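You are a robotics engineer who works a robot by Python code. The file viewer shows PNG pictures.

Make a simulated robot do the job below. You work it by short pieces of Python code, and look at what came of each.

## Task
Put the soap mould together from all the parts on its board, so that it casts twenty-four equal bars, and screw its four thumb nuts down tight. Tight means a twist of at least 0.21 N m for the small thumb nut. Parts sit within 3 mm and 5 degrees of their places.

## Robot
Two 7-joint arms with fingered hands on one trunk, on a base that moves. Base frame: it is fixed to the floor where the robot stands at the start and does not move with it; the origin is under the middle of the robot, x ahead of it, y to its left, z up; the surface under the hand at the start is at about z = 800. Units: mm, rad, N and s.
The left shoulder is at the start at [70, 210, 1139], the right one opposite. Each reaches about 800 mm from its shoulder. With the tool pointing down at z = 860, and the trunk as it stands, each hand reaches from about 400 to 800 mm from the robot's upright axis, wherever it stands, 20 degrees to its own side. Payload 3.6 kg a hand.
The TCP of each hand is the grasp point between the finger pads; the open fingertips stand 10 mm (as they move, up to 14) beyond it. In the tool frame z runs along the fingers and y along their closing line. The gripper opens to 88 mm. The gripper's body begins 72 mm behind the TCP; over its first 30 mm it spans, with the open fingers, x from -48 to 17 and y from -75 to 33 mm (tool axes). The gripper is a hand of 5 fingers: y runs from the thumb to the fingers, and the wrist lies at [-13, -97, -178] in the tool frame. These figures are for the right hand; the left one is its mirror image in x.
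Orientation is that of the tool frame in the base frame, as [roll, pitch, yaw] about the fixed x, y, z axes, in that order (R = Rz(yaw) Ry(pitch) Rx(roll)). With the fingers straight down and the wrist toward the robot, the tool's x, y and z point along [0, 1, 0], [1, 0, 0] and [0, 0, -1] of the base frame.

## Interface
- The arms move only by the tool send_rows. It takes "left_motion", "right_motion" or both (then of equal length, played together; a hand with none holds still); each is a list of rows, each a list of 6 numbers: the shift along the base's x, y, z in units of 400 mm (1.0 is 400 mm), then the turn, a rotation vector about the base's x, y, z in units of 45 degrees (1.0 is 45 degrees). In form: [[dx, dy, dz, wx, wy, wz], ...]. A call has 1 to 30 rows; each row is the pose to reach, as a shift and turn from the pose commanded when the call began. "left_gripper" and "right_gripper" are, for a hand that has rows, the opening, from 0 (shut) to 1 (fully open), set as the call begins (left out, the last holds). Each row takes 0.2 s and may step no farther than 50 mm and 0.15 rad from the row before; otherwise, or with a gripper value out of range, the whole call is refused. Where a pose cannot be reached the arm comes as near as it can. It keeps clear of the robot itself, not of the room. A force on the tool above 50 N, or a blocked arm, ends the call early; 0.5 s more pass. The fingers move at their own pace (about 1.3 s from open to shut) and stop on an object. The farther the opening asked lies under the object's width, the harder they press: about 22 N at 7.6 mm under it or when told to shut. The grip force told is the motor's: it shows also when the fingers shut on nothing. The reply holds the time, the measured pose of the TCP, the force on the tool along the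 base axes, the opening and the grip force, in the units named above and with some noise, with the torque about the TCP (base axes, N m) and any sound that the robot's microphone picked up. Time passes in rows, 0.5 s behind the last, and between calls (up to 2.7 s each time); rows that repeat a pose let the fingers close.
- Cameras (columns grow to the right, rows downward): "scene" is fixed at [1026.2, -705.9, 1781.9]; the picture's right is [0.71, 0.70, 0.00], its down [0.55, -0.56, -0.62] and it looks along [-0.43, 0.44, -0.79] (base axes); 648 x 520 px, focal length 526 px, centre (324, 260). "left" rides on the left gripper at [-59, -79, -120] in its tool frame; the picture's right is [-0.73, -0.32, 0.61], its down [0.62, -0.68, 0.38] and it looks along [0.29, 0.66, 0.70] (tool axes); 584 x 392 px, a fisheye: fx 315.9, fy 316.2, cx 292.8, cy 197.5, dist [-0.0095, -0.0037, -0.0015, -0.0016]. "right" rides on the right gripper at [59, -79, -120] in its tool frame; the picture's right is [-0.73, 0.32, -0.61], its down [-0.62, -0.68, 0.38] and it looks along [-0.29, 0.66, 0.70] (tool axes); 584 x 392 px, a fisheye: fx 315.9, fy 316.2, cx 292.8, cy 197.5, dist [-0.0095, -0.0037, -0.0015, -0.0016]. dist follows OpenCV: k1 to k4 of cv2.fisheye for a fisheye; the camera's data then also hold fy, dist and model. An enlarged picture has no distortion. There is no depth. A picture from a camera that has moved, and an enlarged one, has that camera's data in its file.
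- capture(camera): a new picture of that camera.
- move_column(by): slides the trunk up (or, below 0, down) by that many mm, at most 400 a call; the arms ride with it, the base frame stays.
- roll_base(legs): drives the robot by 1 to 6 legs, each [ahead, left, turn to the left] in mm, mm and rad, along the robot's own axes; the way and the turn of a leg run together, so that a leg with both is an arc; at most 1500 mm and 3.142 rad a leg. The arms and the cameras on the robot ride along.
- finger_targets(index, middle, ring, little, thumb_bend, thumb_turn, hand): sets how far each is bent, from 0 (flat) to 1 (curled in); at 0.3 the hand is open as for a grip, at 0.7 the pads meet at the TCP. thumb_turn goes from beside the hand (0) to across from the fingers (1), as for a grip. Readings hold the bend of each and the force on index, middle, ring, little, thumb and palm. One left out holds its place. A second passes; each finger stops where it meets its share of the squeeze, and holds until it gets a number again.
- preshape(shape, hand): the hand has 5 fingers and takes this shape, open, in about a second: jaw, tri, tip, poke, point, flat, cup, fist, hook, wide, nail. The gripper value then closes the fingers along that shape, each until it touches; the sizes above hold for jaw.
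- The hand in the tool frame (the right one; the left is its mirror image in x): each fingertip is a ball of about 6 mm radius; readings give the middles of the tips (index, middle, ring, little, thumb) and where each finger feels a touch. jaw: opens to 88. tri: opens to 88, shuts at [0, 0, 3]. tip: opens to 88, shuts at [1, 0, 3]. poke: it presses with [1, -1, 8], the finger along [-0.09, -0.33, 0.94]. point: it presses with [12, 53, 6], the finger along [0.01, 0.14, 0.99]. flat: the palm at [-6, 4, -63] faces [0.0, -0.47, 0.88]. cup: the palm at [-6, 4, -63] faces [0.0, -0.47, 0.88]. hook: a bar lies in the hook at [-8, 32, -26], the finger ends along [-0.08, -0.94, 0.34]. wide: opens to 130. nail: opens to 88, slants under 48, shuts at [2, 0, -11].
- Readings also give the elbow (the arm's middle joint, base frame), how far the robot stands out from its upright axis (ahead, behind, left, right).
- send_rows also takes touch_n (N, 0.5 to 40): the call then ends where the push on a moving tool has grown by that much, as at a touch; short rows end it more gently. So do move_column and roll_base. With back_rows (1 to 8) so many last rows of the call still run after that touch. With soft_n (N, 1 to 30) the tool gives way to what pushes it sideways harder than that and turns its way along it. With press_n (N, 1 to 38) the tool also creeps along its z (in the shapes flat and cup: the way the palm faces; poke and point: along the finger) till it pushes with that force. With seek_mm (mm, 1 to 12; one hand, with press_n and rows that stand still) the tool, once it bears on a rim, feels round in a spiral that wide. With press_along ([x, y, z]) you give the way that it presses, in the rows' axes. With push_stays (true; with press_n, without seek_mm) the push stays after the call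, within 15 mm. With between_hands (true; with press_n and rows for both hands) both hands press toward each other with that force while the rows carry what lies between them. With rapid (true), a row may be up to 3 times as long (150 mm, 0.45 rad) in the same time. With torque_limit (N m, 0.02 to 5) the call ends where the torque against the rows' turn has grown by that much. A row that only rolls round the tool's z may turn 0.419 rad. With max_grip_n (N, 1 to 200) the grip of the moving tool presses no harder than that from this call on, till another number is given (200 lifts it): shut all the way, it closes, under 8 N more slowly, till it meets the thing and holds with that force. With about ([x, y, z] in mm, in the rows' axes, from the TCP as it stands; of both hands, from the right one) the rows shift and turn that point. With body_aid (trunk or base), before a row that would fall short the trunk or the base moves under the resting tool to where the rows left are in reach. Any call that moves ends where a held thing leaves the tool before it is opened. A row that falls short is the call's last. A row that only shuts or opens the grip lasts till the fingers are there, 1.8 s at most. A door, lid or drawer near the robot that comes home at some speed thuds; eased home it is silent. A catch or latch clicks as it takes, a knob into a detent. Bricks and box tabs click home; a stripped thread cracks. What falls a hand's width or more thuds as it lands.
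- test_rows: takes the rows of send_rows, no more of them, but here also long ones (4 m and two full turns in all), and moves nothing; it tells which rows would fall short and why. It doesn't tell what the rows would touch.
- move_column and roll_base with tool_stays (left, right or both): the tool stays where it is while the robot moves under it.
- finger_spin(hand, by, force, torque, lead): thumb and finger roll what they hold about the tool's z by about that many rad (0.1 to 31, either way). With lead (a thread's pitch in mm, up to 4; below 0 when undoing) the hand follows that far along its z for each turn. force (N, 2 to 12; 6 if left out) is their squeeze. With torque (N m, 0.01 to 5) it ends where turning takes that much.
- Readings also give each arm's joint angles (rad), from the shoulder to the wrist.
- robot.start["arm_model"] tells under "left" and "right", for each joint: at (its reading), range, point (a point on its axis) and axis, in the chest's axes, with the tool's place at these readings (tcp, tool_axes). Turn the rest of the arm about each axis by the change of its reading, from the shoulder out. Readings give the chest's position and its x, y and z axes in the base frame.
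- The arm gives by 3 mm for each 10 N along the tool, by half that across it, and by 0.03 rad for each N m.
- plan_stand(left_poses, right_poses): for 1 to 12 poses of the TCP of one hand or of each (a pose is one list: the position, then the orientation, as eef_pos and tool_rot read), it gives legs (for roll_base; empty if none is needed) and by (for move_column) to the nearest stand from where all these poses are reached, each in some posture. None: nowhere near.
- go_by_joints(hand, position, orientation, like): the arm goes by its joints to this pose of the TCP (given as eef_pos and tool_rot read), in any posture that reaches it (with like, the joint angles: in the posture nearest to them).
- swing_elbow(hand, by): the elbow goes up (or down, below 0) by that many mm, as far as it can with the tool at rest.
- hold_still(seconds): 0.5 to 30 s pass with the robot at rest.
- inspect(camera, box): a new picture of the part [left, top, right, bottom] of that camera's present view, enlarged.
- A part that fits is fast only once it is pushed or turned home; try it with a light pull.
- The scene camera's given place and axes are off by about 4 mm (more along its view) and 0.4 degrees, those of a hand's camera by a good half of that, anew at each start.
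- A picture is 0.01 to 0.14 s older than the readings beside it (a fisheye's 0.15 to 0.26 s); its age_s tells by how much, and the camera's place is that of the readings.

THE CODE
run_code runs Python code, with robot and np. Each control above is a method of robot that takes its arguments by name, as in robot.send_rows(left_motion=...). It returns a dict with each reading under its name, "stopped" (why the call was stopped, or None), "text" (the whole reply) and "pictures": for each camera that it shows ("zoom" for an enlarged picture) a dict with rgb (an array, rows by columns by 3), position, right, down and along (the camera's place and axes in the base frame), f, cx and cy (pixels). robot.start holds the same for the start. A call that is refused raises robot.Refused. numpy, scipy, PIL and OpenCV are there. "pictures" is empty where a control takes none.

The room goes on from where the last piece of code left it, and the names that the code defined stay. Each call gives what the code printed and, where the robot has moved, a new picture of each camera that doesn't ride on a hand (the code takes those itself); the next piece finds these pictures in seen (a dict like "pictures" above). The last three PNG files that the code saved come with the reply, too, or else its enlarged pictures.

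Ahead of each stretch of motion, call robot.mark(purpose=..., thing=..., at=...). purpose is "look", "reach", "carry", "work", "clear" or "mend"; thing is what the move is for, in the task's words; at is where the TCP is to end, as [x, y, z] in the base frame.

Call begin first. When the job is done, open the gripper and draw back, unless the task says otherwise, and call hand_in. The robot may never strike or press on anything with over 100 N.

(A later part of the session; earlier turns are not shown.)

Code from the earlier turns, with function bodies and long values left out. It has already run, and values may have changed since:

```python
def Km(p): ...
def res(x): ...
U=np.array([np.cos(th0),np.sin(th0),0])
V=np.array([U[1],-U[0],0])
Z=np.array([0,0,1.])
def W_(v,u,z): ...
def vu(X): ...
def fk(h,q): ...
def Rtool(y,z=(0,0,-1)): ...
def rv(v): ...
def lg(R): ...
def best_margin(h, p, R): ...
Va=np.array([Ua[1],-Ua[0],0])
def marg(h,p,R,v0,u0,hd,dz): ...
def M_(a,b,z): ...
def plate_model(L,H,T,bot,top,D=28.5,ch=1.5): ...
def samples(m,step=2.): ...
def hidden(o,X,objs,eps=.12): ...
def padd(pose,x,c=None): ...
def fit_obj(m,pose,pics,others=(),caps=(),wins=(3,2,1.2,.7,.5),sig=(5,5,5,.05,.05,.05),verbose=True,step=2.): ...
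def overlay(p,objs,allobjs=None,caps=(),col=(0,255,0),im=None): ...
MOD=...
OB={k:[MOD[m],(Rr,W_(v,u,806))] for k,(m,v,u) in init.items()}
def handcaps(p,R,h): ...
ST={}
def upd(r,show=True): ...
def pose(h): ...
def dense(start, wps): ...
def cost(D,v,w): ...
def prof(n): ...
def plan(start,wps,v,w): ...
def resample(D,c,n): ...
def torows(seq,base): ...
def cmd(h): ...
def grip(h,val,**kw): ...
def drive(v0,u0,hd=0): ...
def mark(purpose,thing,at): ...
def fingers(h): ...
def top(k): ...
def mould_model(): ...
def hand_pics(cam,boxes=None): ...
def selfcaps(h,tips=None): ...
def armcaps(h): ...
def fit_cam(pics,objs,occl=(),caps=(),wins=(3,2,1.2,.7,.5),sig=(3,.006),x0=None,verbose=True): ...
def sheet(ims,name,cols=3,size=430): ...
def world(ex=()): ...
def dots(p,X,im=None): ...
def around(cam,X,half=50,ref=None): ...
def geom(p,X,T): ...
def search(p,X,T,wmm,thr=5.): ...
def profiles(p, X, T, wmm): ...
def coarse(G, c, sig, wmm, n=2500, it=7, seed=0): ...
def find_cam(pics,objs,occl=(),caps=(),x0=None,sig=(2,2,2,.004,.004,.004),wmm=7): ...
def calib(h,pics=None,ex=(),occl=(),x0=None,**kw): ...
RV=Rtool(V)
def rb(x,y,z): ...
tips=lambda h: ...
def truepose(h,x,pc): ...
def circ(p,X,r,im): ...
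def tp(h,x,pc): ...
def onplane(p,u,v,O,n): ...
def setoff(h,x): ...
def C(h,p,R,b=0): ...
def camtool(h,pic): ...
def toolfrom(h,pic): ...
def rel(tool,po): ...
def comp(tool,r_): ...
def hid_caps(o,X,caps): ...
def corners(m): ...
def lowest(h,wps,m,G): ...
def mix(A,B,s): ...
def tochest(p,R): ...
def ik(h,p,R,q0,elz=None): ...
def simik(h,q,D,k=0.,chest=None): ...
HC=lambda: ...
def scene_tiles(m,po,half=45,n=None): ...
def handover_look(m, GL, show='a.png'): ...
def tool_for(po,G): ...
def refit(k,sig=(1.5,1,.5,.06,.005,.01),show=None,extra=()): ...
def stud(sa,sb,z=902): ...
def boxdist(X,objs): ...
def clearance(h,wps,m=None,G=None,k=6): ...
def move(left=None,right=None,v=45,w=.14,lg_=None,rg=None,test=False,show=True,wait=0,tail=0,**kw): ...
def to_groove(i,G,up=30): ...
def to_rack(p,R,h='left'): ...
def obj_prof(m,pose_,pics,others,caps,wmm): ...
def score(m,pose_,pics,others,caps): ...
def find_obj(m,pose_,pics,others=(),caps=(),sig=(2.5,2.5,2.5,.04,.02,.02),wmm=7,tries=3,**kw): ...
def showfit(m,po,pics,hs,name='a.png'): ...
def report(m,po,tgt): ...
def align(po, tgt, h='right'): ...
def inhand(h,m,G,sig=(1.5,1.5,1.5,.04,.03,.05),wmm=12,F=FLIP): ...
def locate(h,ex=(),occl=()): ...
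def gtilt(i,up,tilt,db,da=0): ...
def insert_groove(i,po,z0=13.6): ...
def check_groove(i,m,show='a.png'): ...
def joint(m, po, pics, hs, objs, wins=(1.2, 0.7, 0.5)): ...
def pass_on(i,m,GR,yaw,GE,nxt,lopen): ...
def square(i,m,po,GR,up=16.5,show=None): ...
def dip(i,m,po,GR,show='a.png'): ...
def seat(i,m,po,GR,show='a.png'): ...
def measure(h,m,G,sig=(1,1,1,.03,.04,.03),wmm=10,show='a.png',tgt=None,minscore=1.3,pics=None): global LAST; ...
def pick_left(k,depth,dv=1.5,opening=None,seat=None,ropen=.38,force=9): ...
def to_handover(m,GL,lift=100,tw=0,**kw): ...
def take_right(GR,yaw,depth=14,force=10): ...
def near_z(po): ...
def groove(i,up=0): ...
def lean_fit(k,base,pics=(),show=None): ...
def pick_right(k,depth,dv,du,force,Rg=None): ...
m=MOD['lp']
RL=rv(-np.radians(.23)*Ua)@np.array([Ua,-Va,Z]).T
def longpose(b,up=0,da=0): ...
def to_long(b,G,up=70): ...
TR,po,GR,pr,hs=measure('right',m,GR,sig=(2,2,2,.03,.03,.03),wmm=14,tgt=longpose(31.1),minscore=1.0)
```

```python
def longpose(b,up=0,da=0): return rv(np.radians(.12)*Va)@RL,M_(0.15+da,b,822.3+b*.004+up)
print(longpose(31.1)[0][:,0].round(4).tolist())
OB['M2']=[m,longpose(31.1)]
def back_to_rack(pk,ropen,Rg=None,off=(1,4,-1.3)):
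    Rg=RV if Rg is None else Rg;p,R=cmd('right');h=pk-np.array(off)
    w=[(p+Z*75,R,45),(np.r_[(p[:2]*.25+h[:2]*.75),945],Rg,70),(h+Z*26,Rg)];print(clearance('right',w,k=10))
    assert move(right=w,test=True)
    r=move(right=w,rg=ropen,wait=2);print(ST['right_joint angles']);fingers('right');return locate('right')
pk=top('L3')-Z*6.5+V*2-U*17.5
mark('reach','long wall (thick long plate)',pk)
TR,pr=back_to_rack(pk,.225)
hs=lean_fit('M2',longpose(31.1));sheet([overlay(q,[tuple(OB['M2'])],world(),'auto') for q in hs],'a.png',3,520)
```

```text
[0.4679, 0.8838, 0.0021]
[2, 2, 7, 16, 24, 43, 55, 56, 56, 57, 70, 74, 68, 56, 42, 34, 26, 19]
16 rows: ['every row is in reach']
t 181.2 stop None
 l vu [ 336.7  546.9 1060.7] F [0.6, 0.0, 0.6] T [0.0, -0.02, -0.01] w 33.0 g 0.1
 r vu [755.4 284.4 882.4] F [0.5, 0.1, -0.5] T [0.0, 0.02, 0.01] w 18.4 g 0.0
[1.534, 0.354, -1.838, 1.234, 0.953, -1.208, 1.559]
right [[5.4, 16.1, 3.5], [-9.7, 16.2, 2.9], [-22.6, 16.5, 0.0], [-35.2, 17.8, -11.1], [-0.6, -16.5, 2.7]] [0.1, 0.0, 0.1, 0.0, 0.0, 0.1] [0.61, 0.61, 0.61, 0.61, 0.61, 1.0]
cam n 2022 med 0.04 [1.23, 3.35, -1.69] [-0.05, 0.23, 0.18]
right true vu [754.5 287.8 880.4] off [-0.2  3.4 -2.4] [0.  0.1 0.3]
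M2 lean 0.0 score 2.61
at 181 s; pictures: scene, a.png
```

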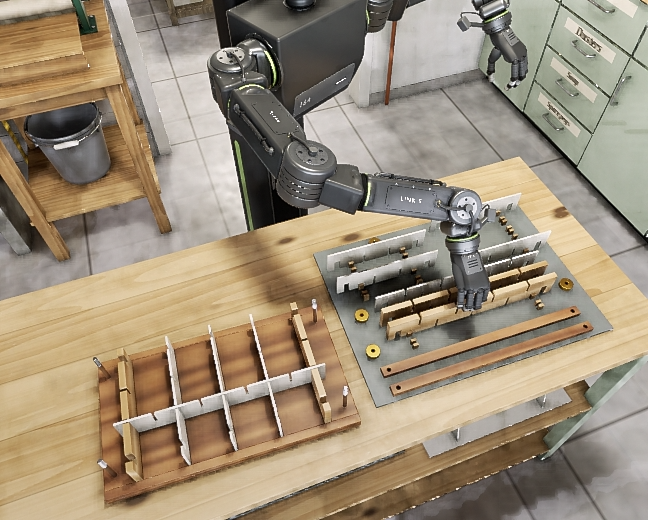

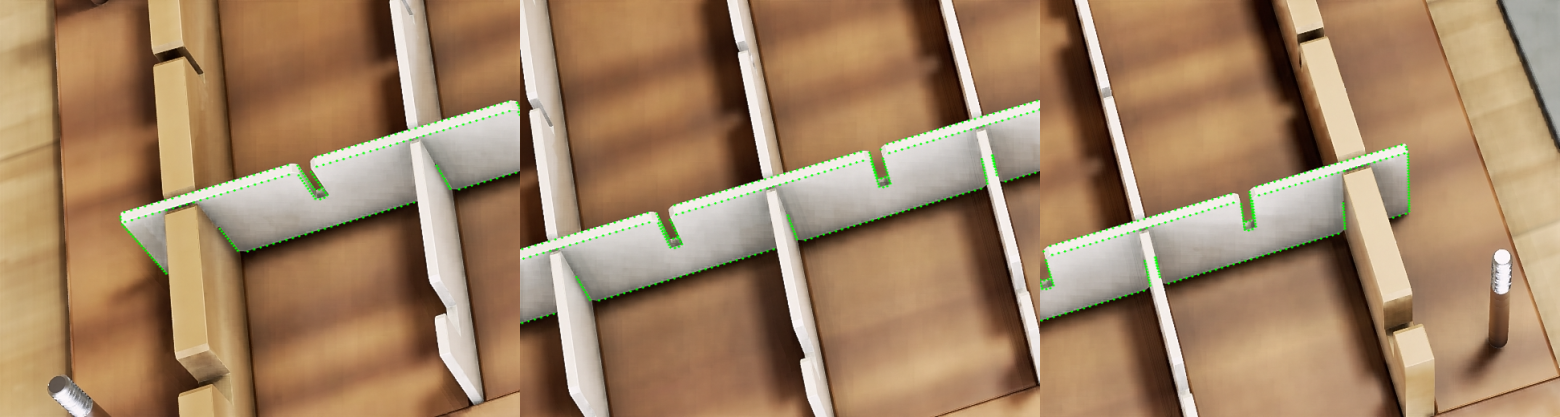

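```python
GR=pick_right('L3',6.5,2,-17.5,10);m=MOD['lw']
assert ST['right_finger forces'][4]>5
p,R=cmd('right');R1=rv([0,0,np.radians(5)])@R
mark('carry','long wall into the far wide slots',tool_for(longpose(97.4),GR)[0])
held=OB.pop('L3')
r=move(right=[(p+Z*13,R,4),(p+Z*38,R1,8),(p+Z*115,R1)],v=20,tail=1);fingers('right')
dR=rv(np.radians([0,-4,6]));GE=(dR@GR[0],dR@GR[1])
TR,po,GR,pr,hs=measure('right',m,GE,sig=(2,2,2,.05,.06,.05),wmm=24,minscore=1.0)
```

```text
[0.4, -0.4, 0.2] [0.0, 0.0, 0.0, 0.1, 0.1, 0.1]
t 184.7 stop None
 l vu [ 336.5  547.1 1060.7] F [0.3, 0.0, 0.8] T [-0.02, -0.02, -0.03] w 33.0 g 0.0
 r vu [756.2 284.1 857.6] F [0.6, 0.5, 0.7] T [-0.03, 0.03, 0.1] w 3.8 g 10.2
right [[4.6, 5.8, 3.8], [-8.5, 7.7, 3.3], [-23.1, 6.0, 0.3], [-35.9, 3.0, -10.3], [0.3, -13.6, 2.8]] [5.4, 1.4, 2.2, 2.0, 10.2, 0.0] [0.69, 0.7, 0.7, 0.71, 0.65, 1.0]
cam n 1134 med 0.04 [1.01, 2.26, -1.67] [-0.12, 0.3, 0.15]
right true vu [756.1 287.8 855.5] off [ 0.1  2.1 -2.3] [-0.1  0.2  0.2]
scores [2.76, 2.76] fit n 1740 med 0.06 d [-0.0, -0.0, 0.0] [-0.0, 0.0, 0.0]
L3 foot [753.1 306.3 805.7] top [752.1 306.4 861.7] rot [-0.5 -0.9 -0. ]
[18.6 -3.  49.8] [-1.1  0.  -0.1]
t 186.9 stop None
 l vu [ 336.8  547.2 1060.6] F [0.3, 0.8, -0.7] T [0.01, -0.02, 0.02] w 33.0 g 0.0
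 r vu [757.4 285.  971.1] F [-0.4, -0.1, -2.0] T [-0.06, 0.03, 0.04] w 3.9 g 10.5
right [[2.9, 6.8, 4.1], [-8.9, 5.4, 2.9], [-22.9, 3.9, -0.5], [-35.9, 2.2, -10.4], [-0.2, -12.3, 2.3]] [7.8, 1.3, 0.7, 0.7, 10.4, 0.0] [0.68, 0.7, 0.71, 0.72, 0.64, 1.0]
cam n 2009 med 0.06 [0.91, 0.65, -2.37] [0.14, 0.05, 0.19]
scores [2.16, 2.16] fit n 1678 med 0.07 d [0.02, 0.06, 0.0] [0.01, 0.01, -0.0]
joint [0.3 1.  0.5] [ 0.1 -0.2  0.2] score 2.47 2.09 | tool vu [757.  287.6 969.8] off [ 0.8  1.6 -3.1] | in hand [13.5 -2.7 50.6] [ 2.3 -5.4  7.9]
at 187 s; pictures: scene, a.png
```

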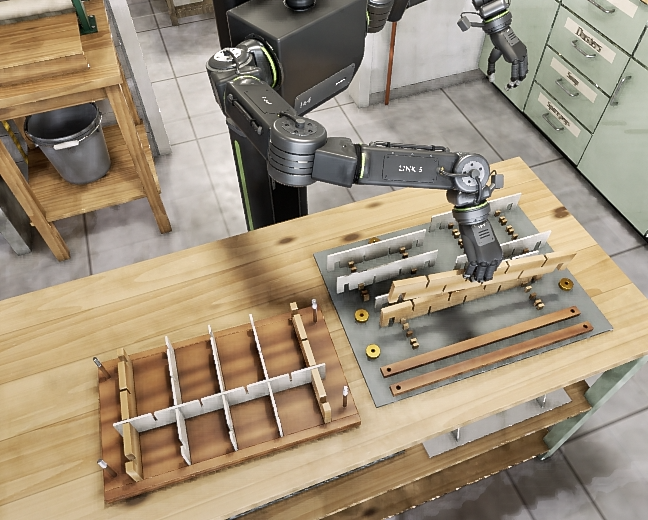

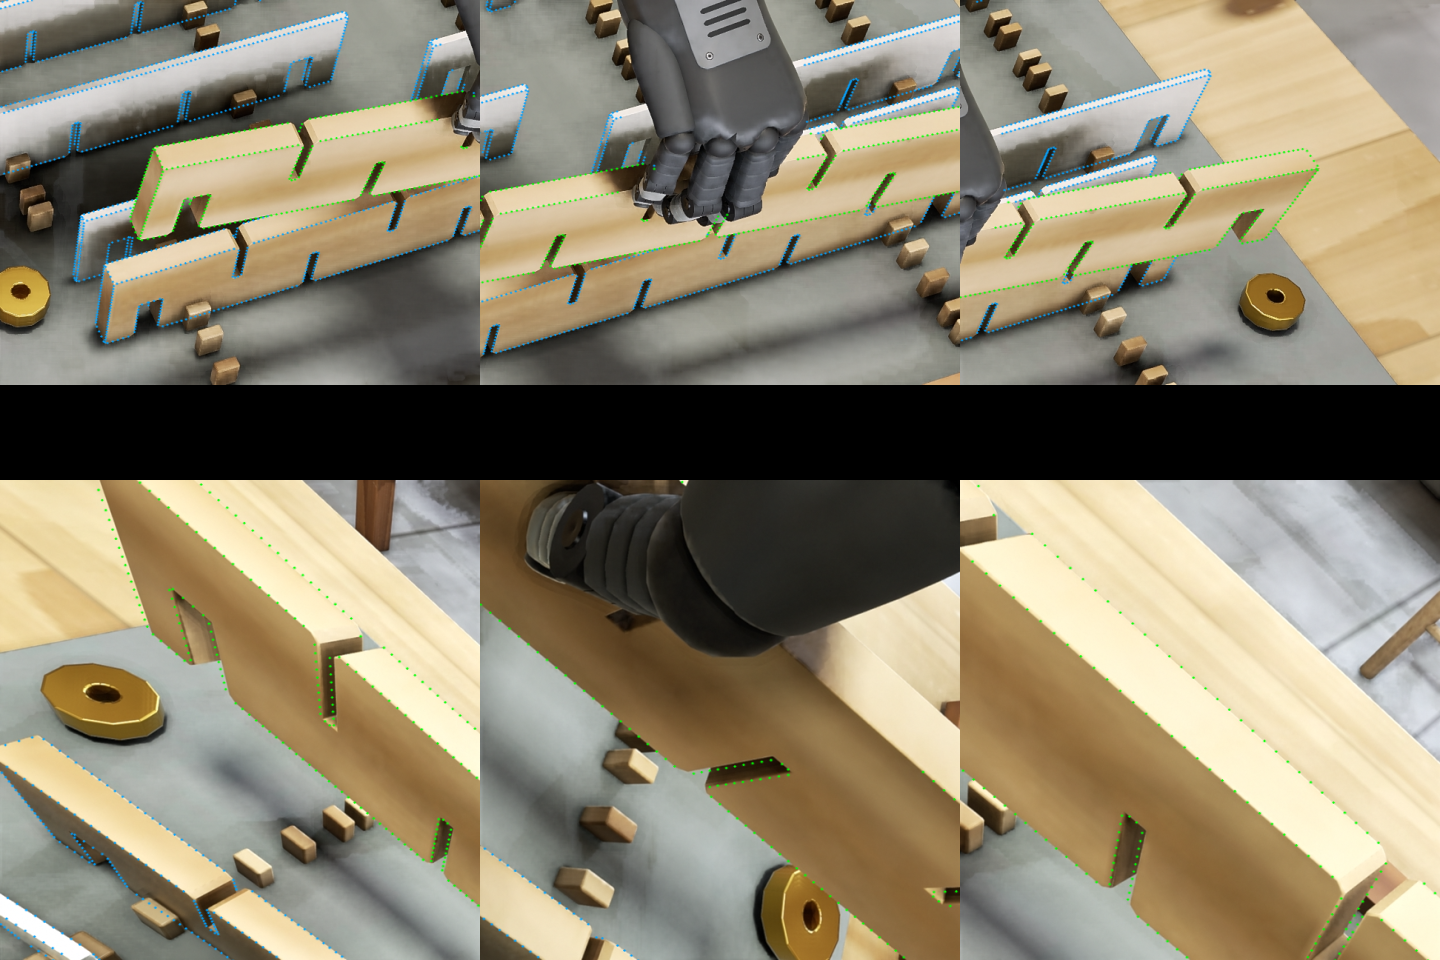

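```python
def to_long(b,G,up=78,z=1005):
    t=tool_for(longpose(b,up),G);p,R=cmd('right');t=(t[0]-[.5,-.5,-2.5],t[1])
    mid=np.r_[(p[:2]*.7+t[0][:2]*.3),z];return [(mid,mix(R,t[1],.7),100),(np.r_[t[0][:2],z],t[1],45),t]
dR=rv(np.radians([0,-1,0]));GE=(dR@GR[0],dR@GR[1])
w=to_long(97.4,GE);print(clearance('right',w,m,GE,6))
assert move(right=w,test=True)
r=move(right=w,v=40,tail=1);print(ST['right_joint angles']);fingers('right')
TR,po,GR,pr,hs=measure('right',m,GE,sig=(2,2,2,.04,.04,.04),wmm=20,tgt=longpose(97.4),minscore=1.0)
```

```text
[51, 55, 59, 64, 68, 72, 77, 85, 82, 80, 79, 79, 73, 67, 62, 58, 55, 54, 54, 52, 49, 44, 37, 30, 26, 23, 20, 18, 16, 14]
16 rows: ['every row is in reach']
t 193.3 stop None
 l vu [ 338.2  547.8 1061. ] F [0.5, -1.1, -0.5] T [0.06, 0.02, -0.02] w 33.0 g 0.1
 r vu [ 867.9 -258.4  949.9] F [-0.1, 0.5, -2.6] T [-0.05, -0.01, 0.0] w 2.7 g 9.9
[1.466, 1.368, -1.595, 0.937, 1.833, -0.77, -0.147]
right [[5.6, 4.6, 3.6], [-8.9, 5.4, 2.9], [-22.9, 3.9, -0.5], [-35.9, 2.2, -10.4], [-0.4, -13.8, 3.3]] [7.5, 0.7, 0.9, 1.4, 10.2, 0.1] [0.69, 0.7, 0.71, 0.72, 0.65, 1.0]
cam n 1967 med 0.08 [0.56, -0.58, -3.35] [0.16, 0.02, 0.04]
scores [2.34, 2.34] fit n 1567 med 0.08 d [0.01, 0.02, 0.0] [-0.0, -0.0, 0.0]
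joint [0.1 0.6 0.5] [ 0.1 -0.1  0.3] score 2.57 2.23 | tool vu [ 868.2 -258.   947.7] off [ 0.4  0.2 -2.2] | in hand [13.4 -1.2 51.5] [-2.3 -6.3  4.2]
lower corners off (a,b,z): [-1.78, 14.92, 74.97] [-2.56, -9.74, 75.66] rot [-4.79, 0.25, 3.61]
at 193 s; pictures: scene, a.png
```

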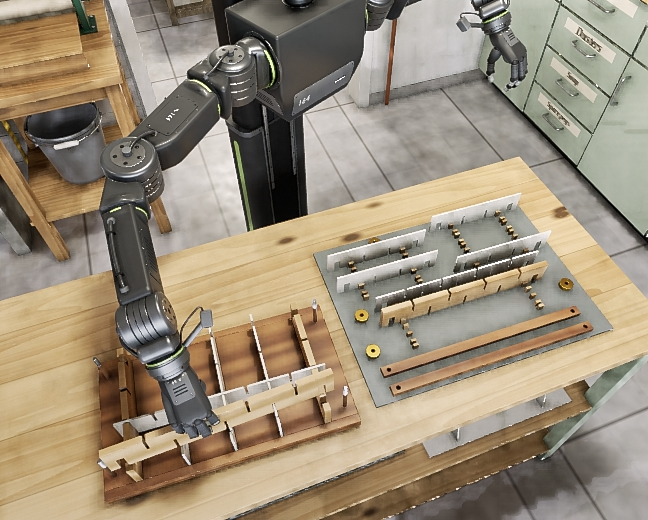

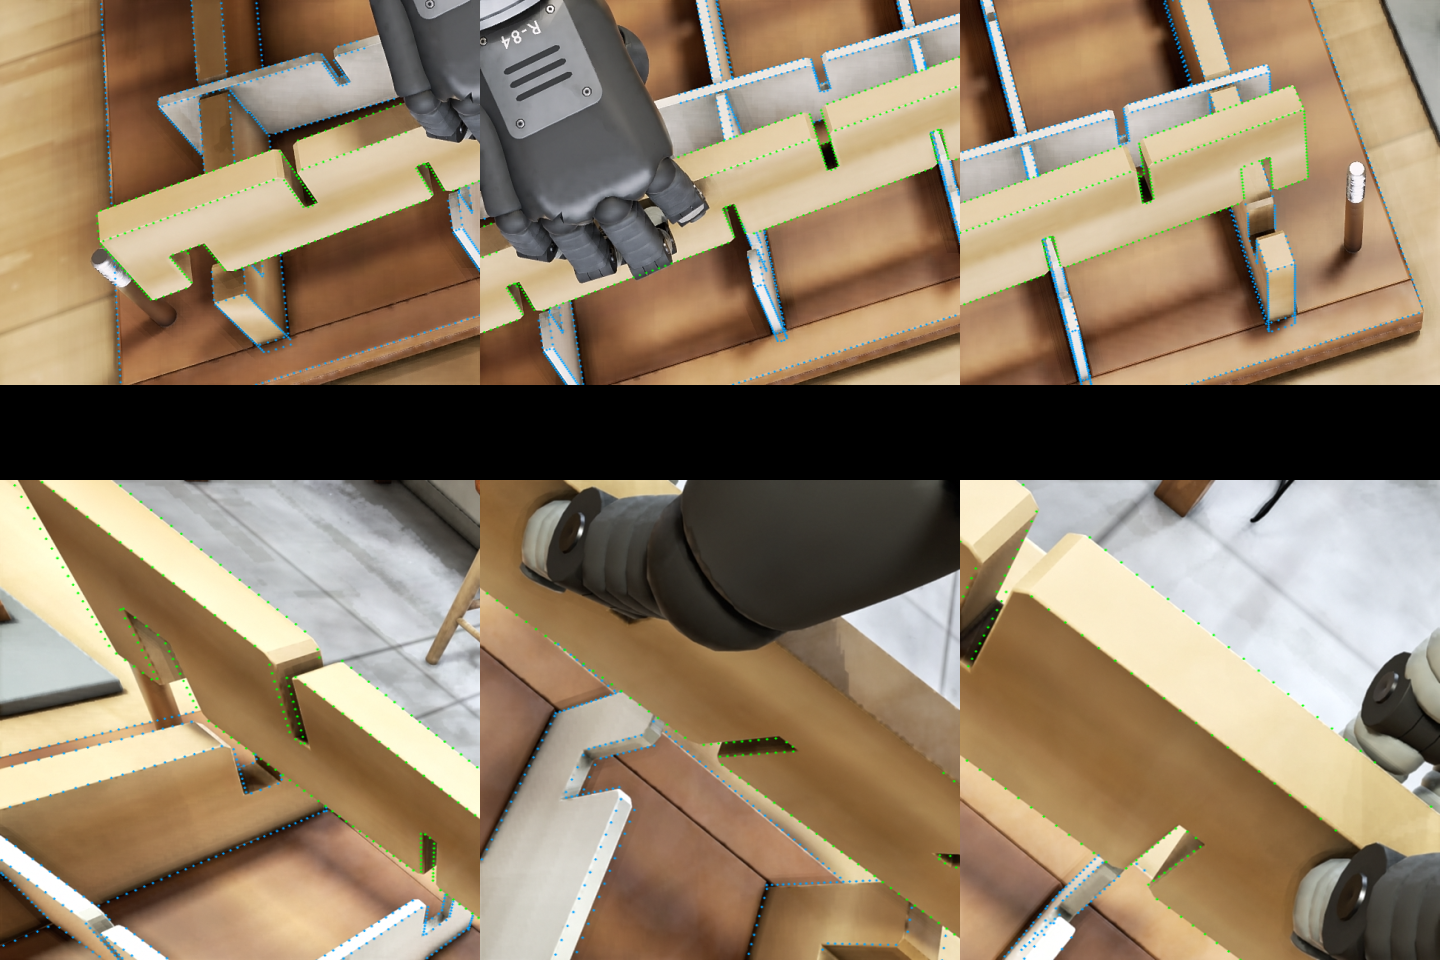

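```python
r=move(right=[align(po,longpose(97.4,66))],v=8,w=.04,tail=2,max_grip_n=8);fingers('right')
TR,po,GR,pr,hs=measure('right',m,GR,sig=(2,2,2,.04,.03,.04),wmm=18,tgt=longpose(97.4),minscore=1.0)
```

```text
t 195.8 stop None
 l vu [ 338.   547.7 1061.1] F [0.3, 0.3, 0.1] T [-0.02, 0.03, 0.0] w 33.0 g 0.1
 r vu [ 865.9 -254.5  941. ] F [-0.7, -0.5, -1.7] T [-0.03, -0.01, -0.02] w 3.8 g 7.5
right [[6.2, 6.3, 4.0], [-8.9, 5.4, 2.9], [-22.9, 3.9, -0.5], [-35.9, 2.2, -10.4], [0.9, -14.6, 2.7]] [6.5, 0.8, 0.9, 0.6, 8.5, 0.0] [0.7, 0.7, 0.71, 0.71, 0.64, 1.0]
cam n 1746 med 0.09 [1.43, -1.67, -2.63] [0.39, -0.06, 0.19]
scores [2.15, 2.15] fit n 1442 med 0.05 d [0.01, 0.02, -0.0] [0.0, 0.0, 0.0]
joint [-0.2  0.2 -0.1] [-0.  -0.  -0.1] score 2.69 1.71 | tool vu [ 868.  -254.3  937.7] off [ 2.  -0.7 -3.3] | in hand [12.7 -1.4 50.7] [-2.3 -8.3  5.1]
lower corners off (a,b,z): [1.09, -2.67, 71.7] [0.95, 0.89, 60.85] rot [-0.03, -1.6, -0.52]
at 196 s; pictures: scene, a.png
```

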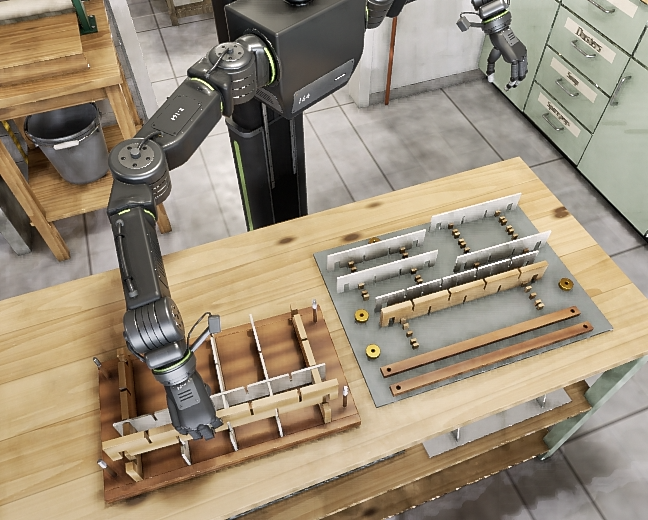

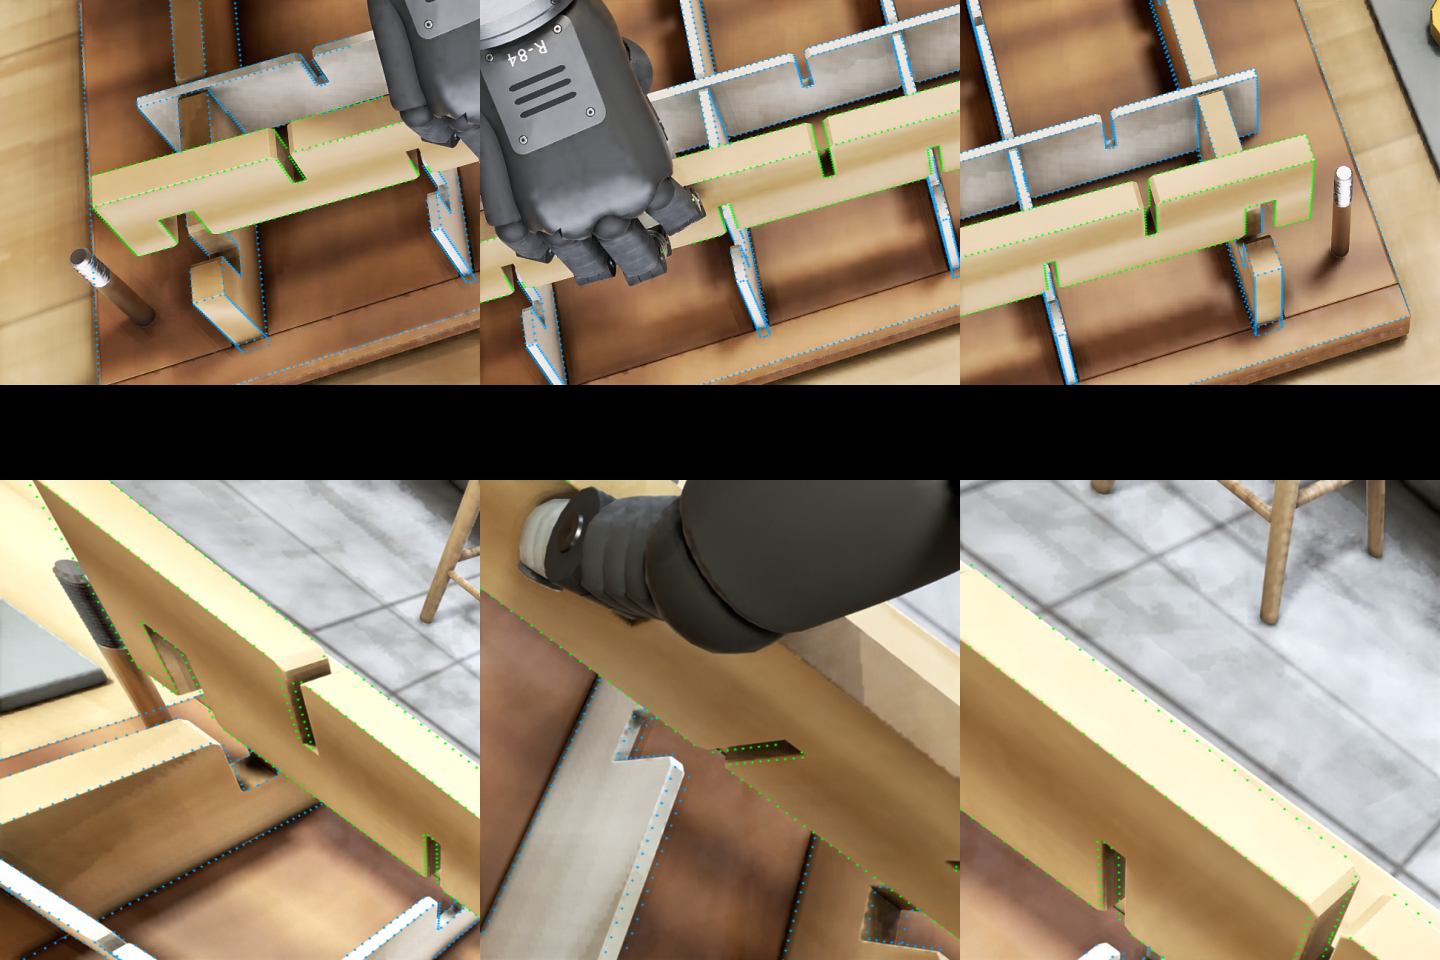

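```python
def ltilt(b,up,t):
    R,p=longpose(b,up);return rv(np.radians(t)*Va)@R,p
r=move(right=[align(po,ltilt(97.4,62,.5)),align(po,ltilt(97.4,60,.5)),align(po,ltilt(97.4,34,.5))],v=4.5,w=.02,touch_n=6,tail=1);fingers('right')
TR,po,GR,pr,hs=measure('right',m,GR,sig=(2,2,2,.03,.03,.03),wmm=16,tgt=longpose(97.4),minscore=1.0)
```

```text
t 198.4 stop None
 l vu [ 338.1  547.7 1061. ] F [0.5, -0.2, -0.2] T [0.02, 0.02, -0.01] w 33.0 g 0.0
 r vu [ 867.2 -256.   910. ] F [-0.3, -0.1, -2.3] T [-0.01, -0.01, 0.03] w 3.0 g 7.8
right [[5.0, 6.4, 4.4], [-8.9, 5.4, 2.9], [-22.9, 3.9, -0.5], [-35.9, 2.2, -10.4], [-0.1, -14.4, 2.3]] [6.2, 0.7, 0.9, 0.6, 8.3, 0.1] [0.69, 0.7, 0.71, 0.71, 0.65, 1.0]
cam n 1417 med 0.07 [0.43, -2.04, -1.16] [0.2, -0.24, 0.22]
scores [2.51, 2.51] fit n 1528 med 0.05 d [0.0, 0.0, 0.0] [-0.0, -0.0, 0.0]
joint [ 0.2 -0.1  0.1] [-0.  0. -0.] score 2.73 2.32 | tool vu [ 868.7 -255.1  907.2] off [ 2.6  1.1 -0.8] | in hand [10.1 -1.1 52.4] [-1.4 -9.6  5.7]
lower corners off (a,b,z): [-0.3, -3.24, 37.45] [-0.4, 3.66, 31.23] rot [0.87, -0.91, -1.02]
at 198 s; pictures: scene, a.png
```

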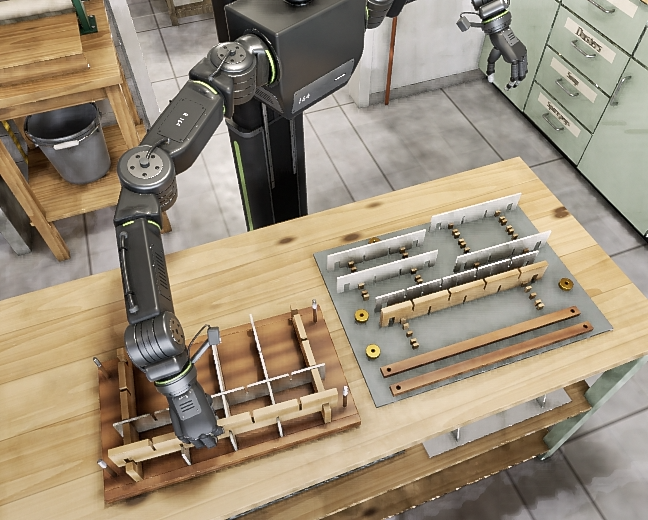

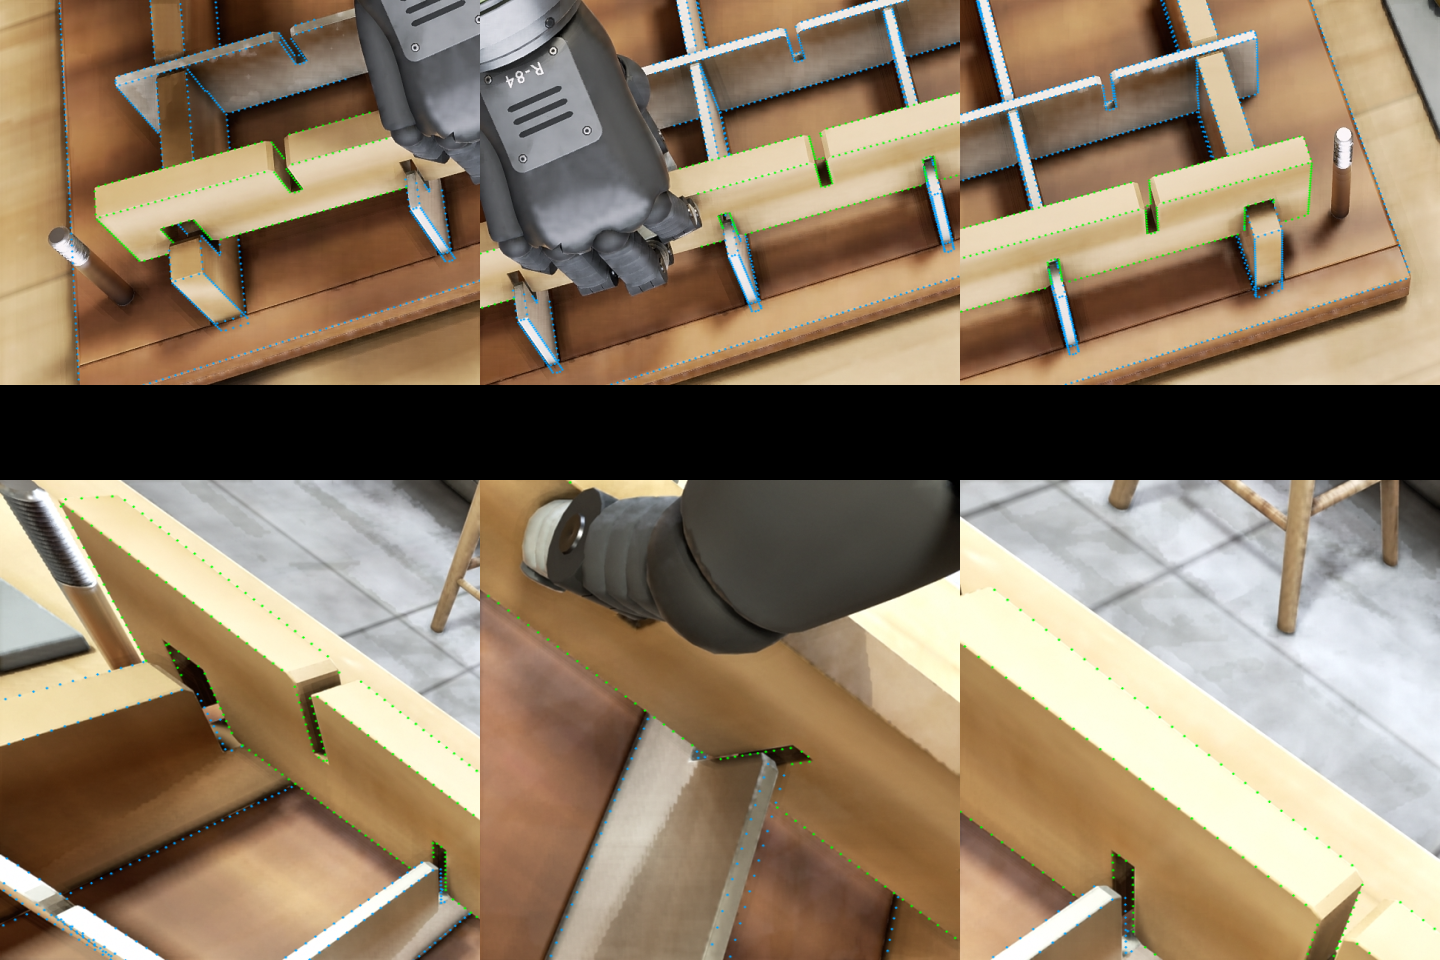

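```python
r=move(right=[align(po,ltilt(97.4,33,.2)),align(po,ltilt(97.4,31.5,.2)),align(po,ltilt(97.4,24,.2)),align(po,ltilt(97.4,-1.5,.2))],v=4,w=.012,touch_n=7);fingers('right')
TR,po,GR,pr,hs=measure('right',m,GR,sig=(2,2,2,.03,.03,.03),wmm=14,tgt=longpose(97.4),minscore=1.0)
```

```text
t 201.9 stop None
 l vu [ 337.3  545.3 1061. ] F [-0.4, 0.6, 0.4] T [0.0, 0.01, -0.02] w 33.0 g 0.0
 r vu [ 867.1 -257.   874.4] F [-0.4, 0.9, 1.4] T [0.0, 0.0, -0.02] w 3.0 g 7.8
right [[3.6, 6.1, 3.8], [-8.9, 5.4, 2.9], [-22.9, 3.9, -0.5], [-36.8, 2.0, -9.7], [-0.1, -14.4, 2.3]] [6.9, 0.9, 0.9, 0.6, 8.7, 0.0] [0.69, 0.7, 0.71, 0.71, 0.65, 1.0]
cam n 1118 med 0.07 [-0.24, -0.34, -3.13] [0.02, -0.23, 0.21]
scores [2.54, 2.54] fit n 1257 med 0.06 d [0.0, 0.0, 0.0] [-0.0, -0.0, -0.0]
joint [ 0.4 -0.2  0.2] [-0.1  0.  -0.1] score 2.96 2.16 | tool vu [ 867.4 -255.4  871.8] off [ 0.9  1.3 -2.6] | in hand [ 9.4 -0.9 52. ] [-1.8 -9.7  5.6]
lower corners off (a,b,z): [-0.59, -0.44, -0.57] [-0.59, -0.3, -0.3] rot [-0.4, 0.04, -0.02]
at 202 s; pictures: scene, a.png
```

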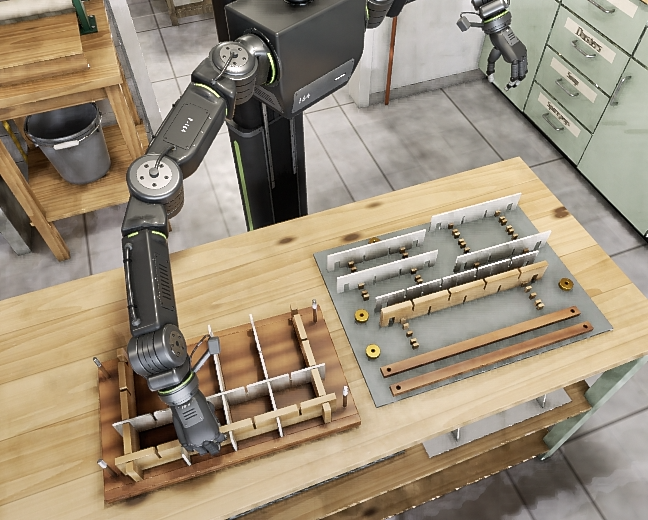

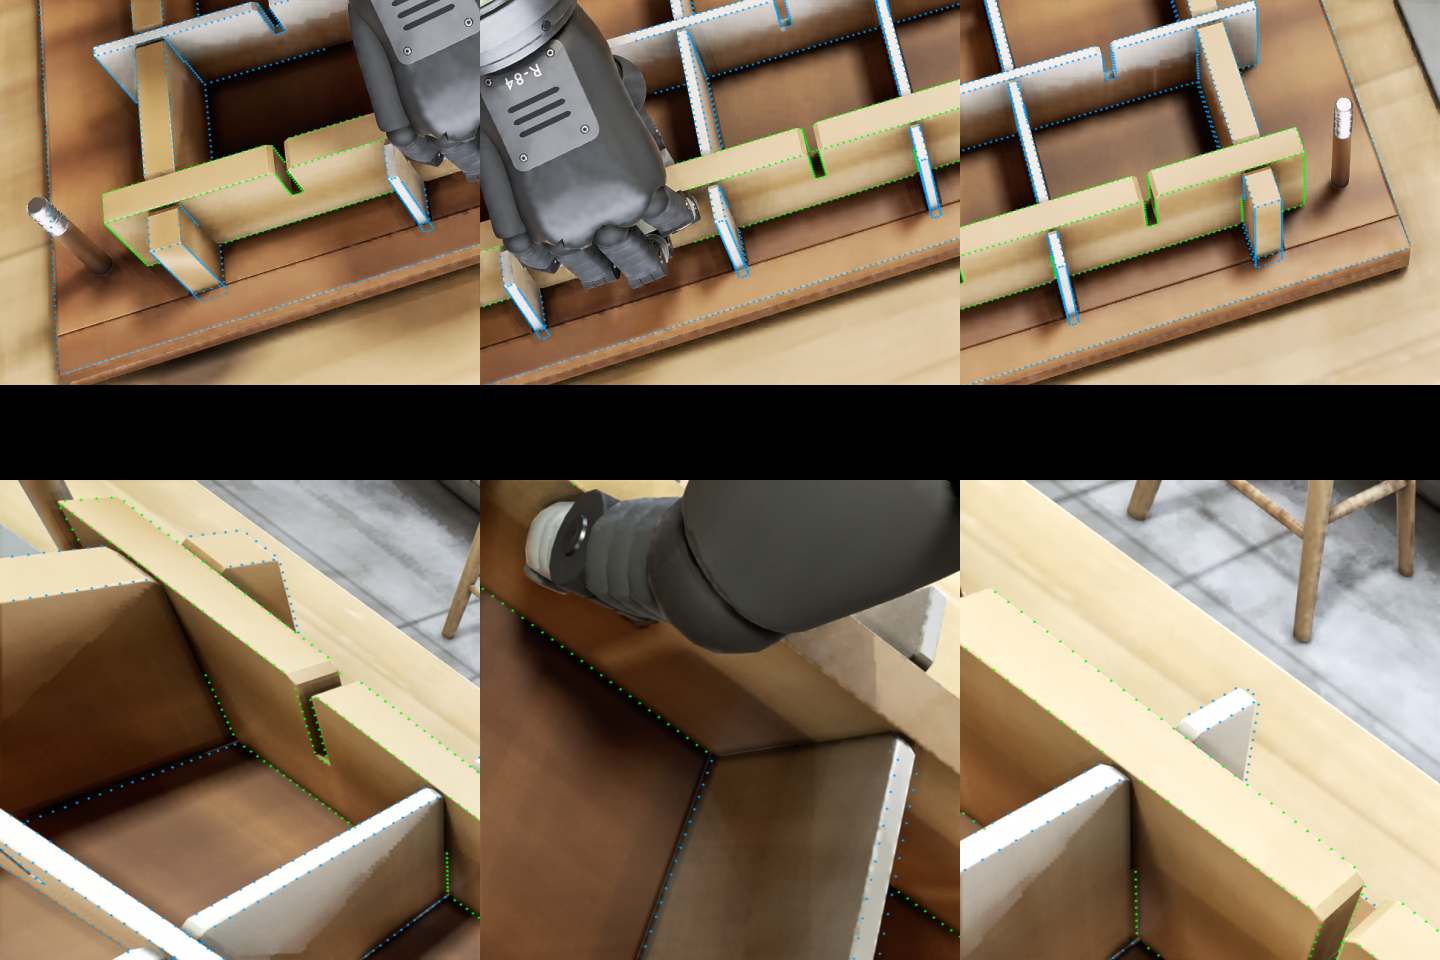

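```python
OB['M3']=[m,longpose(97.4,0,-.3)]
pk=top('L2')-Z*9.5+V*2-U*17
mark('reach','second long wall',pk)
TR,pr=back_to_rack(pk,.24,off=(0,3.4,-2.2))
GR=pick_right('L2',9.5,2,-17,9);m=MOD['lw']
assert ST['right_finger forces'][4]>5
def lift_long(k,b,GR,tw=5,h=115):
    p,R=cmd('right');R1=rv([0,0,np.radians(tw)])@R
    mark('carry','long plate into its slots',tool_for(longpose(b),GR)[0]);OB.pop(k)
    return [(p+Z*13,R,4),(p+Z*38,R1,8),(p+Z*h,R1,40)]
w=lift_long('L2',-97.4,GR);r=move(right=w,v=22,tail=1);fingers('right')
dR=rv(np.radians([0,-4,6]));GE=(dR@GR[0],dR@GR[1])
TR,po,GR,pr,hs=measure('right',m,GE,sig=(2,2,2,.05,.06,.05),wmm=24,minscore=1.0)
```

```text
[3, 3, 8, 14, 24, 44, 55, 57, 57, 51, 68, 80, 70, 56, 41, 32, 23, 16]
17 rows: ['every row is in reach']
t 207.8 stop None
 l vu [ 336.7  547.8 1058.4] F [0.1, -0.2, 0.8] T [0.03, 0.02, 0.04] w 33.0 g 0.0
 r vu [722.9 286.8 881. ] F [-0.3, 0.5, -0.5] T [-0.01, 0.0, -0.01] w 22.4 g 0.0
[1.314, 0.393, -1.524, 1.36, 0.702, -1.4, 1.517]
right [[4.7, 16.7, 3.3], [-8.8, 15.7, 2.4], [-22.4, 17.2, -0.4], [-34.5, 18.8, -9.5], [0.9, -17.2, 1.7]] [0.0, 0.0, 0.0, 0.0, 0.0, 0.1] [0.6, 0.61, 0.6, 0.61, 0.6, 1.0]
cam n 1702 med 0.05 [-0.25, 3.53, -1.81] [-0.01, 0.31, 0.12]
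right true vu [721.3 291.7 878. ] off [ 1.2  5.6 -2.7] [0.2 0.3 0.8]
[0.4, -0.2, -0.3] [0.0, 0.1, 0.0, 0.0, 0.0, 0.0]
t 210.8 stop None
 l vu [ 336.7  547.9 1058.4] F [0.3, -0.1, 0.1] T [-0.02, 0.0, 0.01] w 33.0 g 0.1
 r vu [722.9 285.1 853.8] F [1.4, 0.5, 0.3] T [0.03, 0.02, 0.01] w 6.1 g 8.9
right [[5.5, 5.7, 4.9], [-8.7, 5.6, 3.0], [-23.2, 6.1, -0.3], [-35.3, 3.8, -10.5], [-0.8, -15.8, 3.4]] [1.3, 0.5, 0.5, 1.3, 3.2, 0.1] [0.69, 0.7, 0.7, 0.71, 0.62, 1.0]
cam n 855 med 0.06 [0.73, 2.54, -0.68] [0.18, 0.16, 0.26]
right true vu [722.4 287.4 852. ] off [ 1.4  3.4 -3.1] [0.1 0.2 0.8]
scores [2.33, 2.33] fit n 1926 med 0.06 d [-0.0, -0.01, 0.0] [-0.0, -0.0, 0.0]
L2 foot [719.  306.2 806.1] top [717.5 306.2 862.1] rot [-0.8 -1.6 -0. ]
[18.8 -3.5 45.9] [-1.5  0.1 -0.1]
Traceback (most recent call last):
  File "code83", line 7, in <module>
    assert ST['right_finger forces'][4]>5
           ^^^^^^^^^^^^^^^^^^^^^^^^^^^^^^
AssertionError
at 211 s; pictures: scene, 1356_zoom.png, 1357_zoom.png, 1358_zoom.png
```

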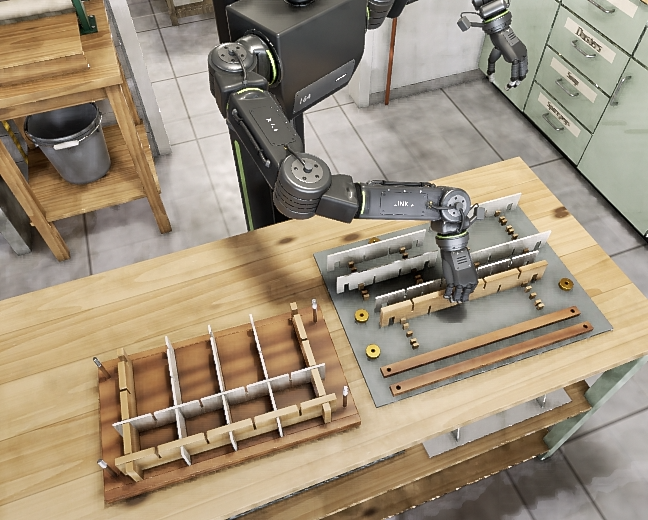

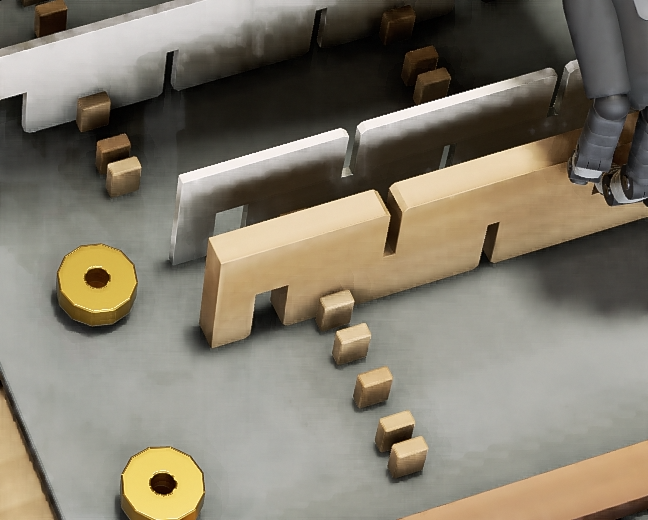

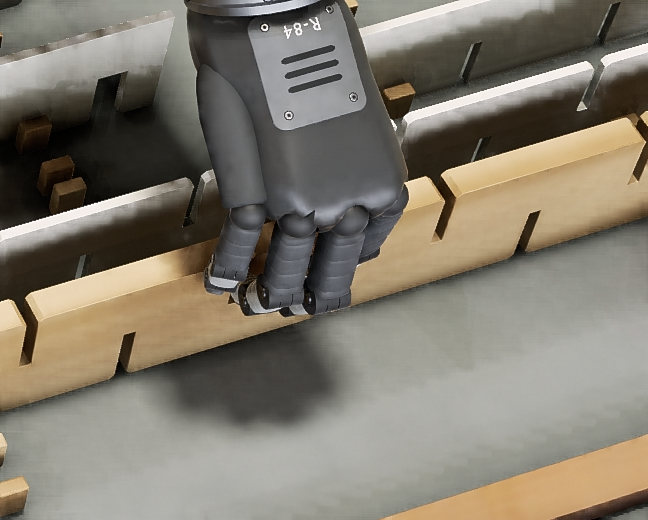

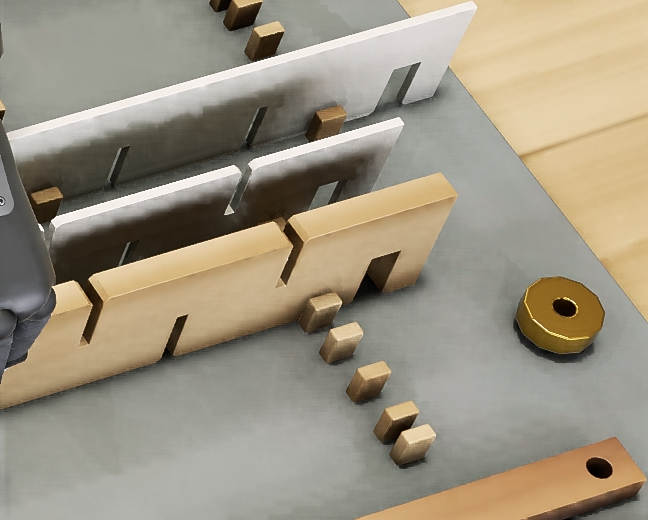

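```python
def lift_long(k,b,GR,tw=5,h=115):
    p,R=cmd('right');R1=rv([0,0,np.radians(tw)])@R
    mark('carry','long plate into its slots',tool_for(longpose(b),GR)[0]);OB.pop(k)
    return [(p+Z*13,R,4),(p+Z*38,R1,8),(p+Z*h,R1,40)]
r=upd(robot.hold_still(seconds=.5),False);fingers('right');print(ST['right_width'],ST['right_finger_force'])
assert ST['right_finger forces'][4]>6
w=lift_long('L2',-97.4,GR);r=move(right=w,v=22,tail=1);fingers('right')
dR=rv(np.radians([0,-4,6]));GE=(dR@GR[0],dR@GR[1])
TR,po,GR,pr,hs=measure('right',m,GE,sig=(2,2,2,.05,.06,.05),wmm=24,minscore=1.0)
```

```text
right [[5.1, 5.2, 2.9], [-9.9, 5.6, 2.9], [-23.2, 6.1, -0.3], [-35.3, 3.8, -10.5], [-0.6, -14.6, 2.6]] [4.2, 2.4, 1.2, 2.0, 9.9, 0.0] [0.7, 0.7, 0.7, 0.71, 0.64, 1.0]
4.5 8.6
t 213.7 stop None
 l vu [ 336.9  547.8 1058.2] F [-0.8, 0.3, 0.5] T [0.01, -0.01, 0.02] w 33.0 g 0.1
 r vu [722.4 283.4 967.9] F [-0.3, -0.5, -2.1] T [-0.05, 0.06, 0.0] w 4.8 g 8.4
right [[6.4, 5.8, 3.2], [-9.0, 5.9, 3.2], [-22.5, 5.0, -0.8], [-34.6, 4.3, -9.7], [0.3, -14.4, 3.1]] [5.6, 2.5, 0.4, 0.6, 9.2, 0.0] [0.7, 0.7, 0.7, 0.71, 0.64, 1.0]
cam n 1681 med 0.08 [0.34, 0.91, -2.19] [0.18, -0.01, 0.22]
scores [2.46, 2.46] fit n 1971 med 0.08 d [0.0, 0.0, -0.0] [-0.0, -0.0, 0.0]
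joint [0.3 0.6 0.1] [0.1 0.  0.1] score 2.54 2.48 | tool vu [721.8 286.3 966.2] off [ 0.4  2.7 -3.9] | in hand [14.4 -1.9 47.5] [-0.4 -6.3  4.5]
at 214 s; pictures: scene, a.png
```

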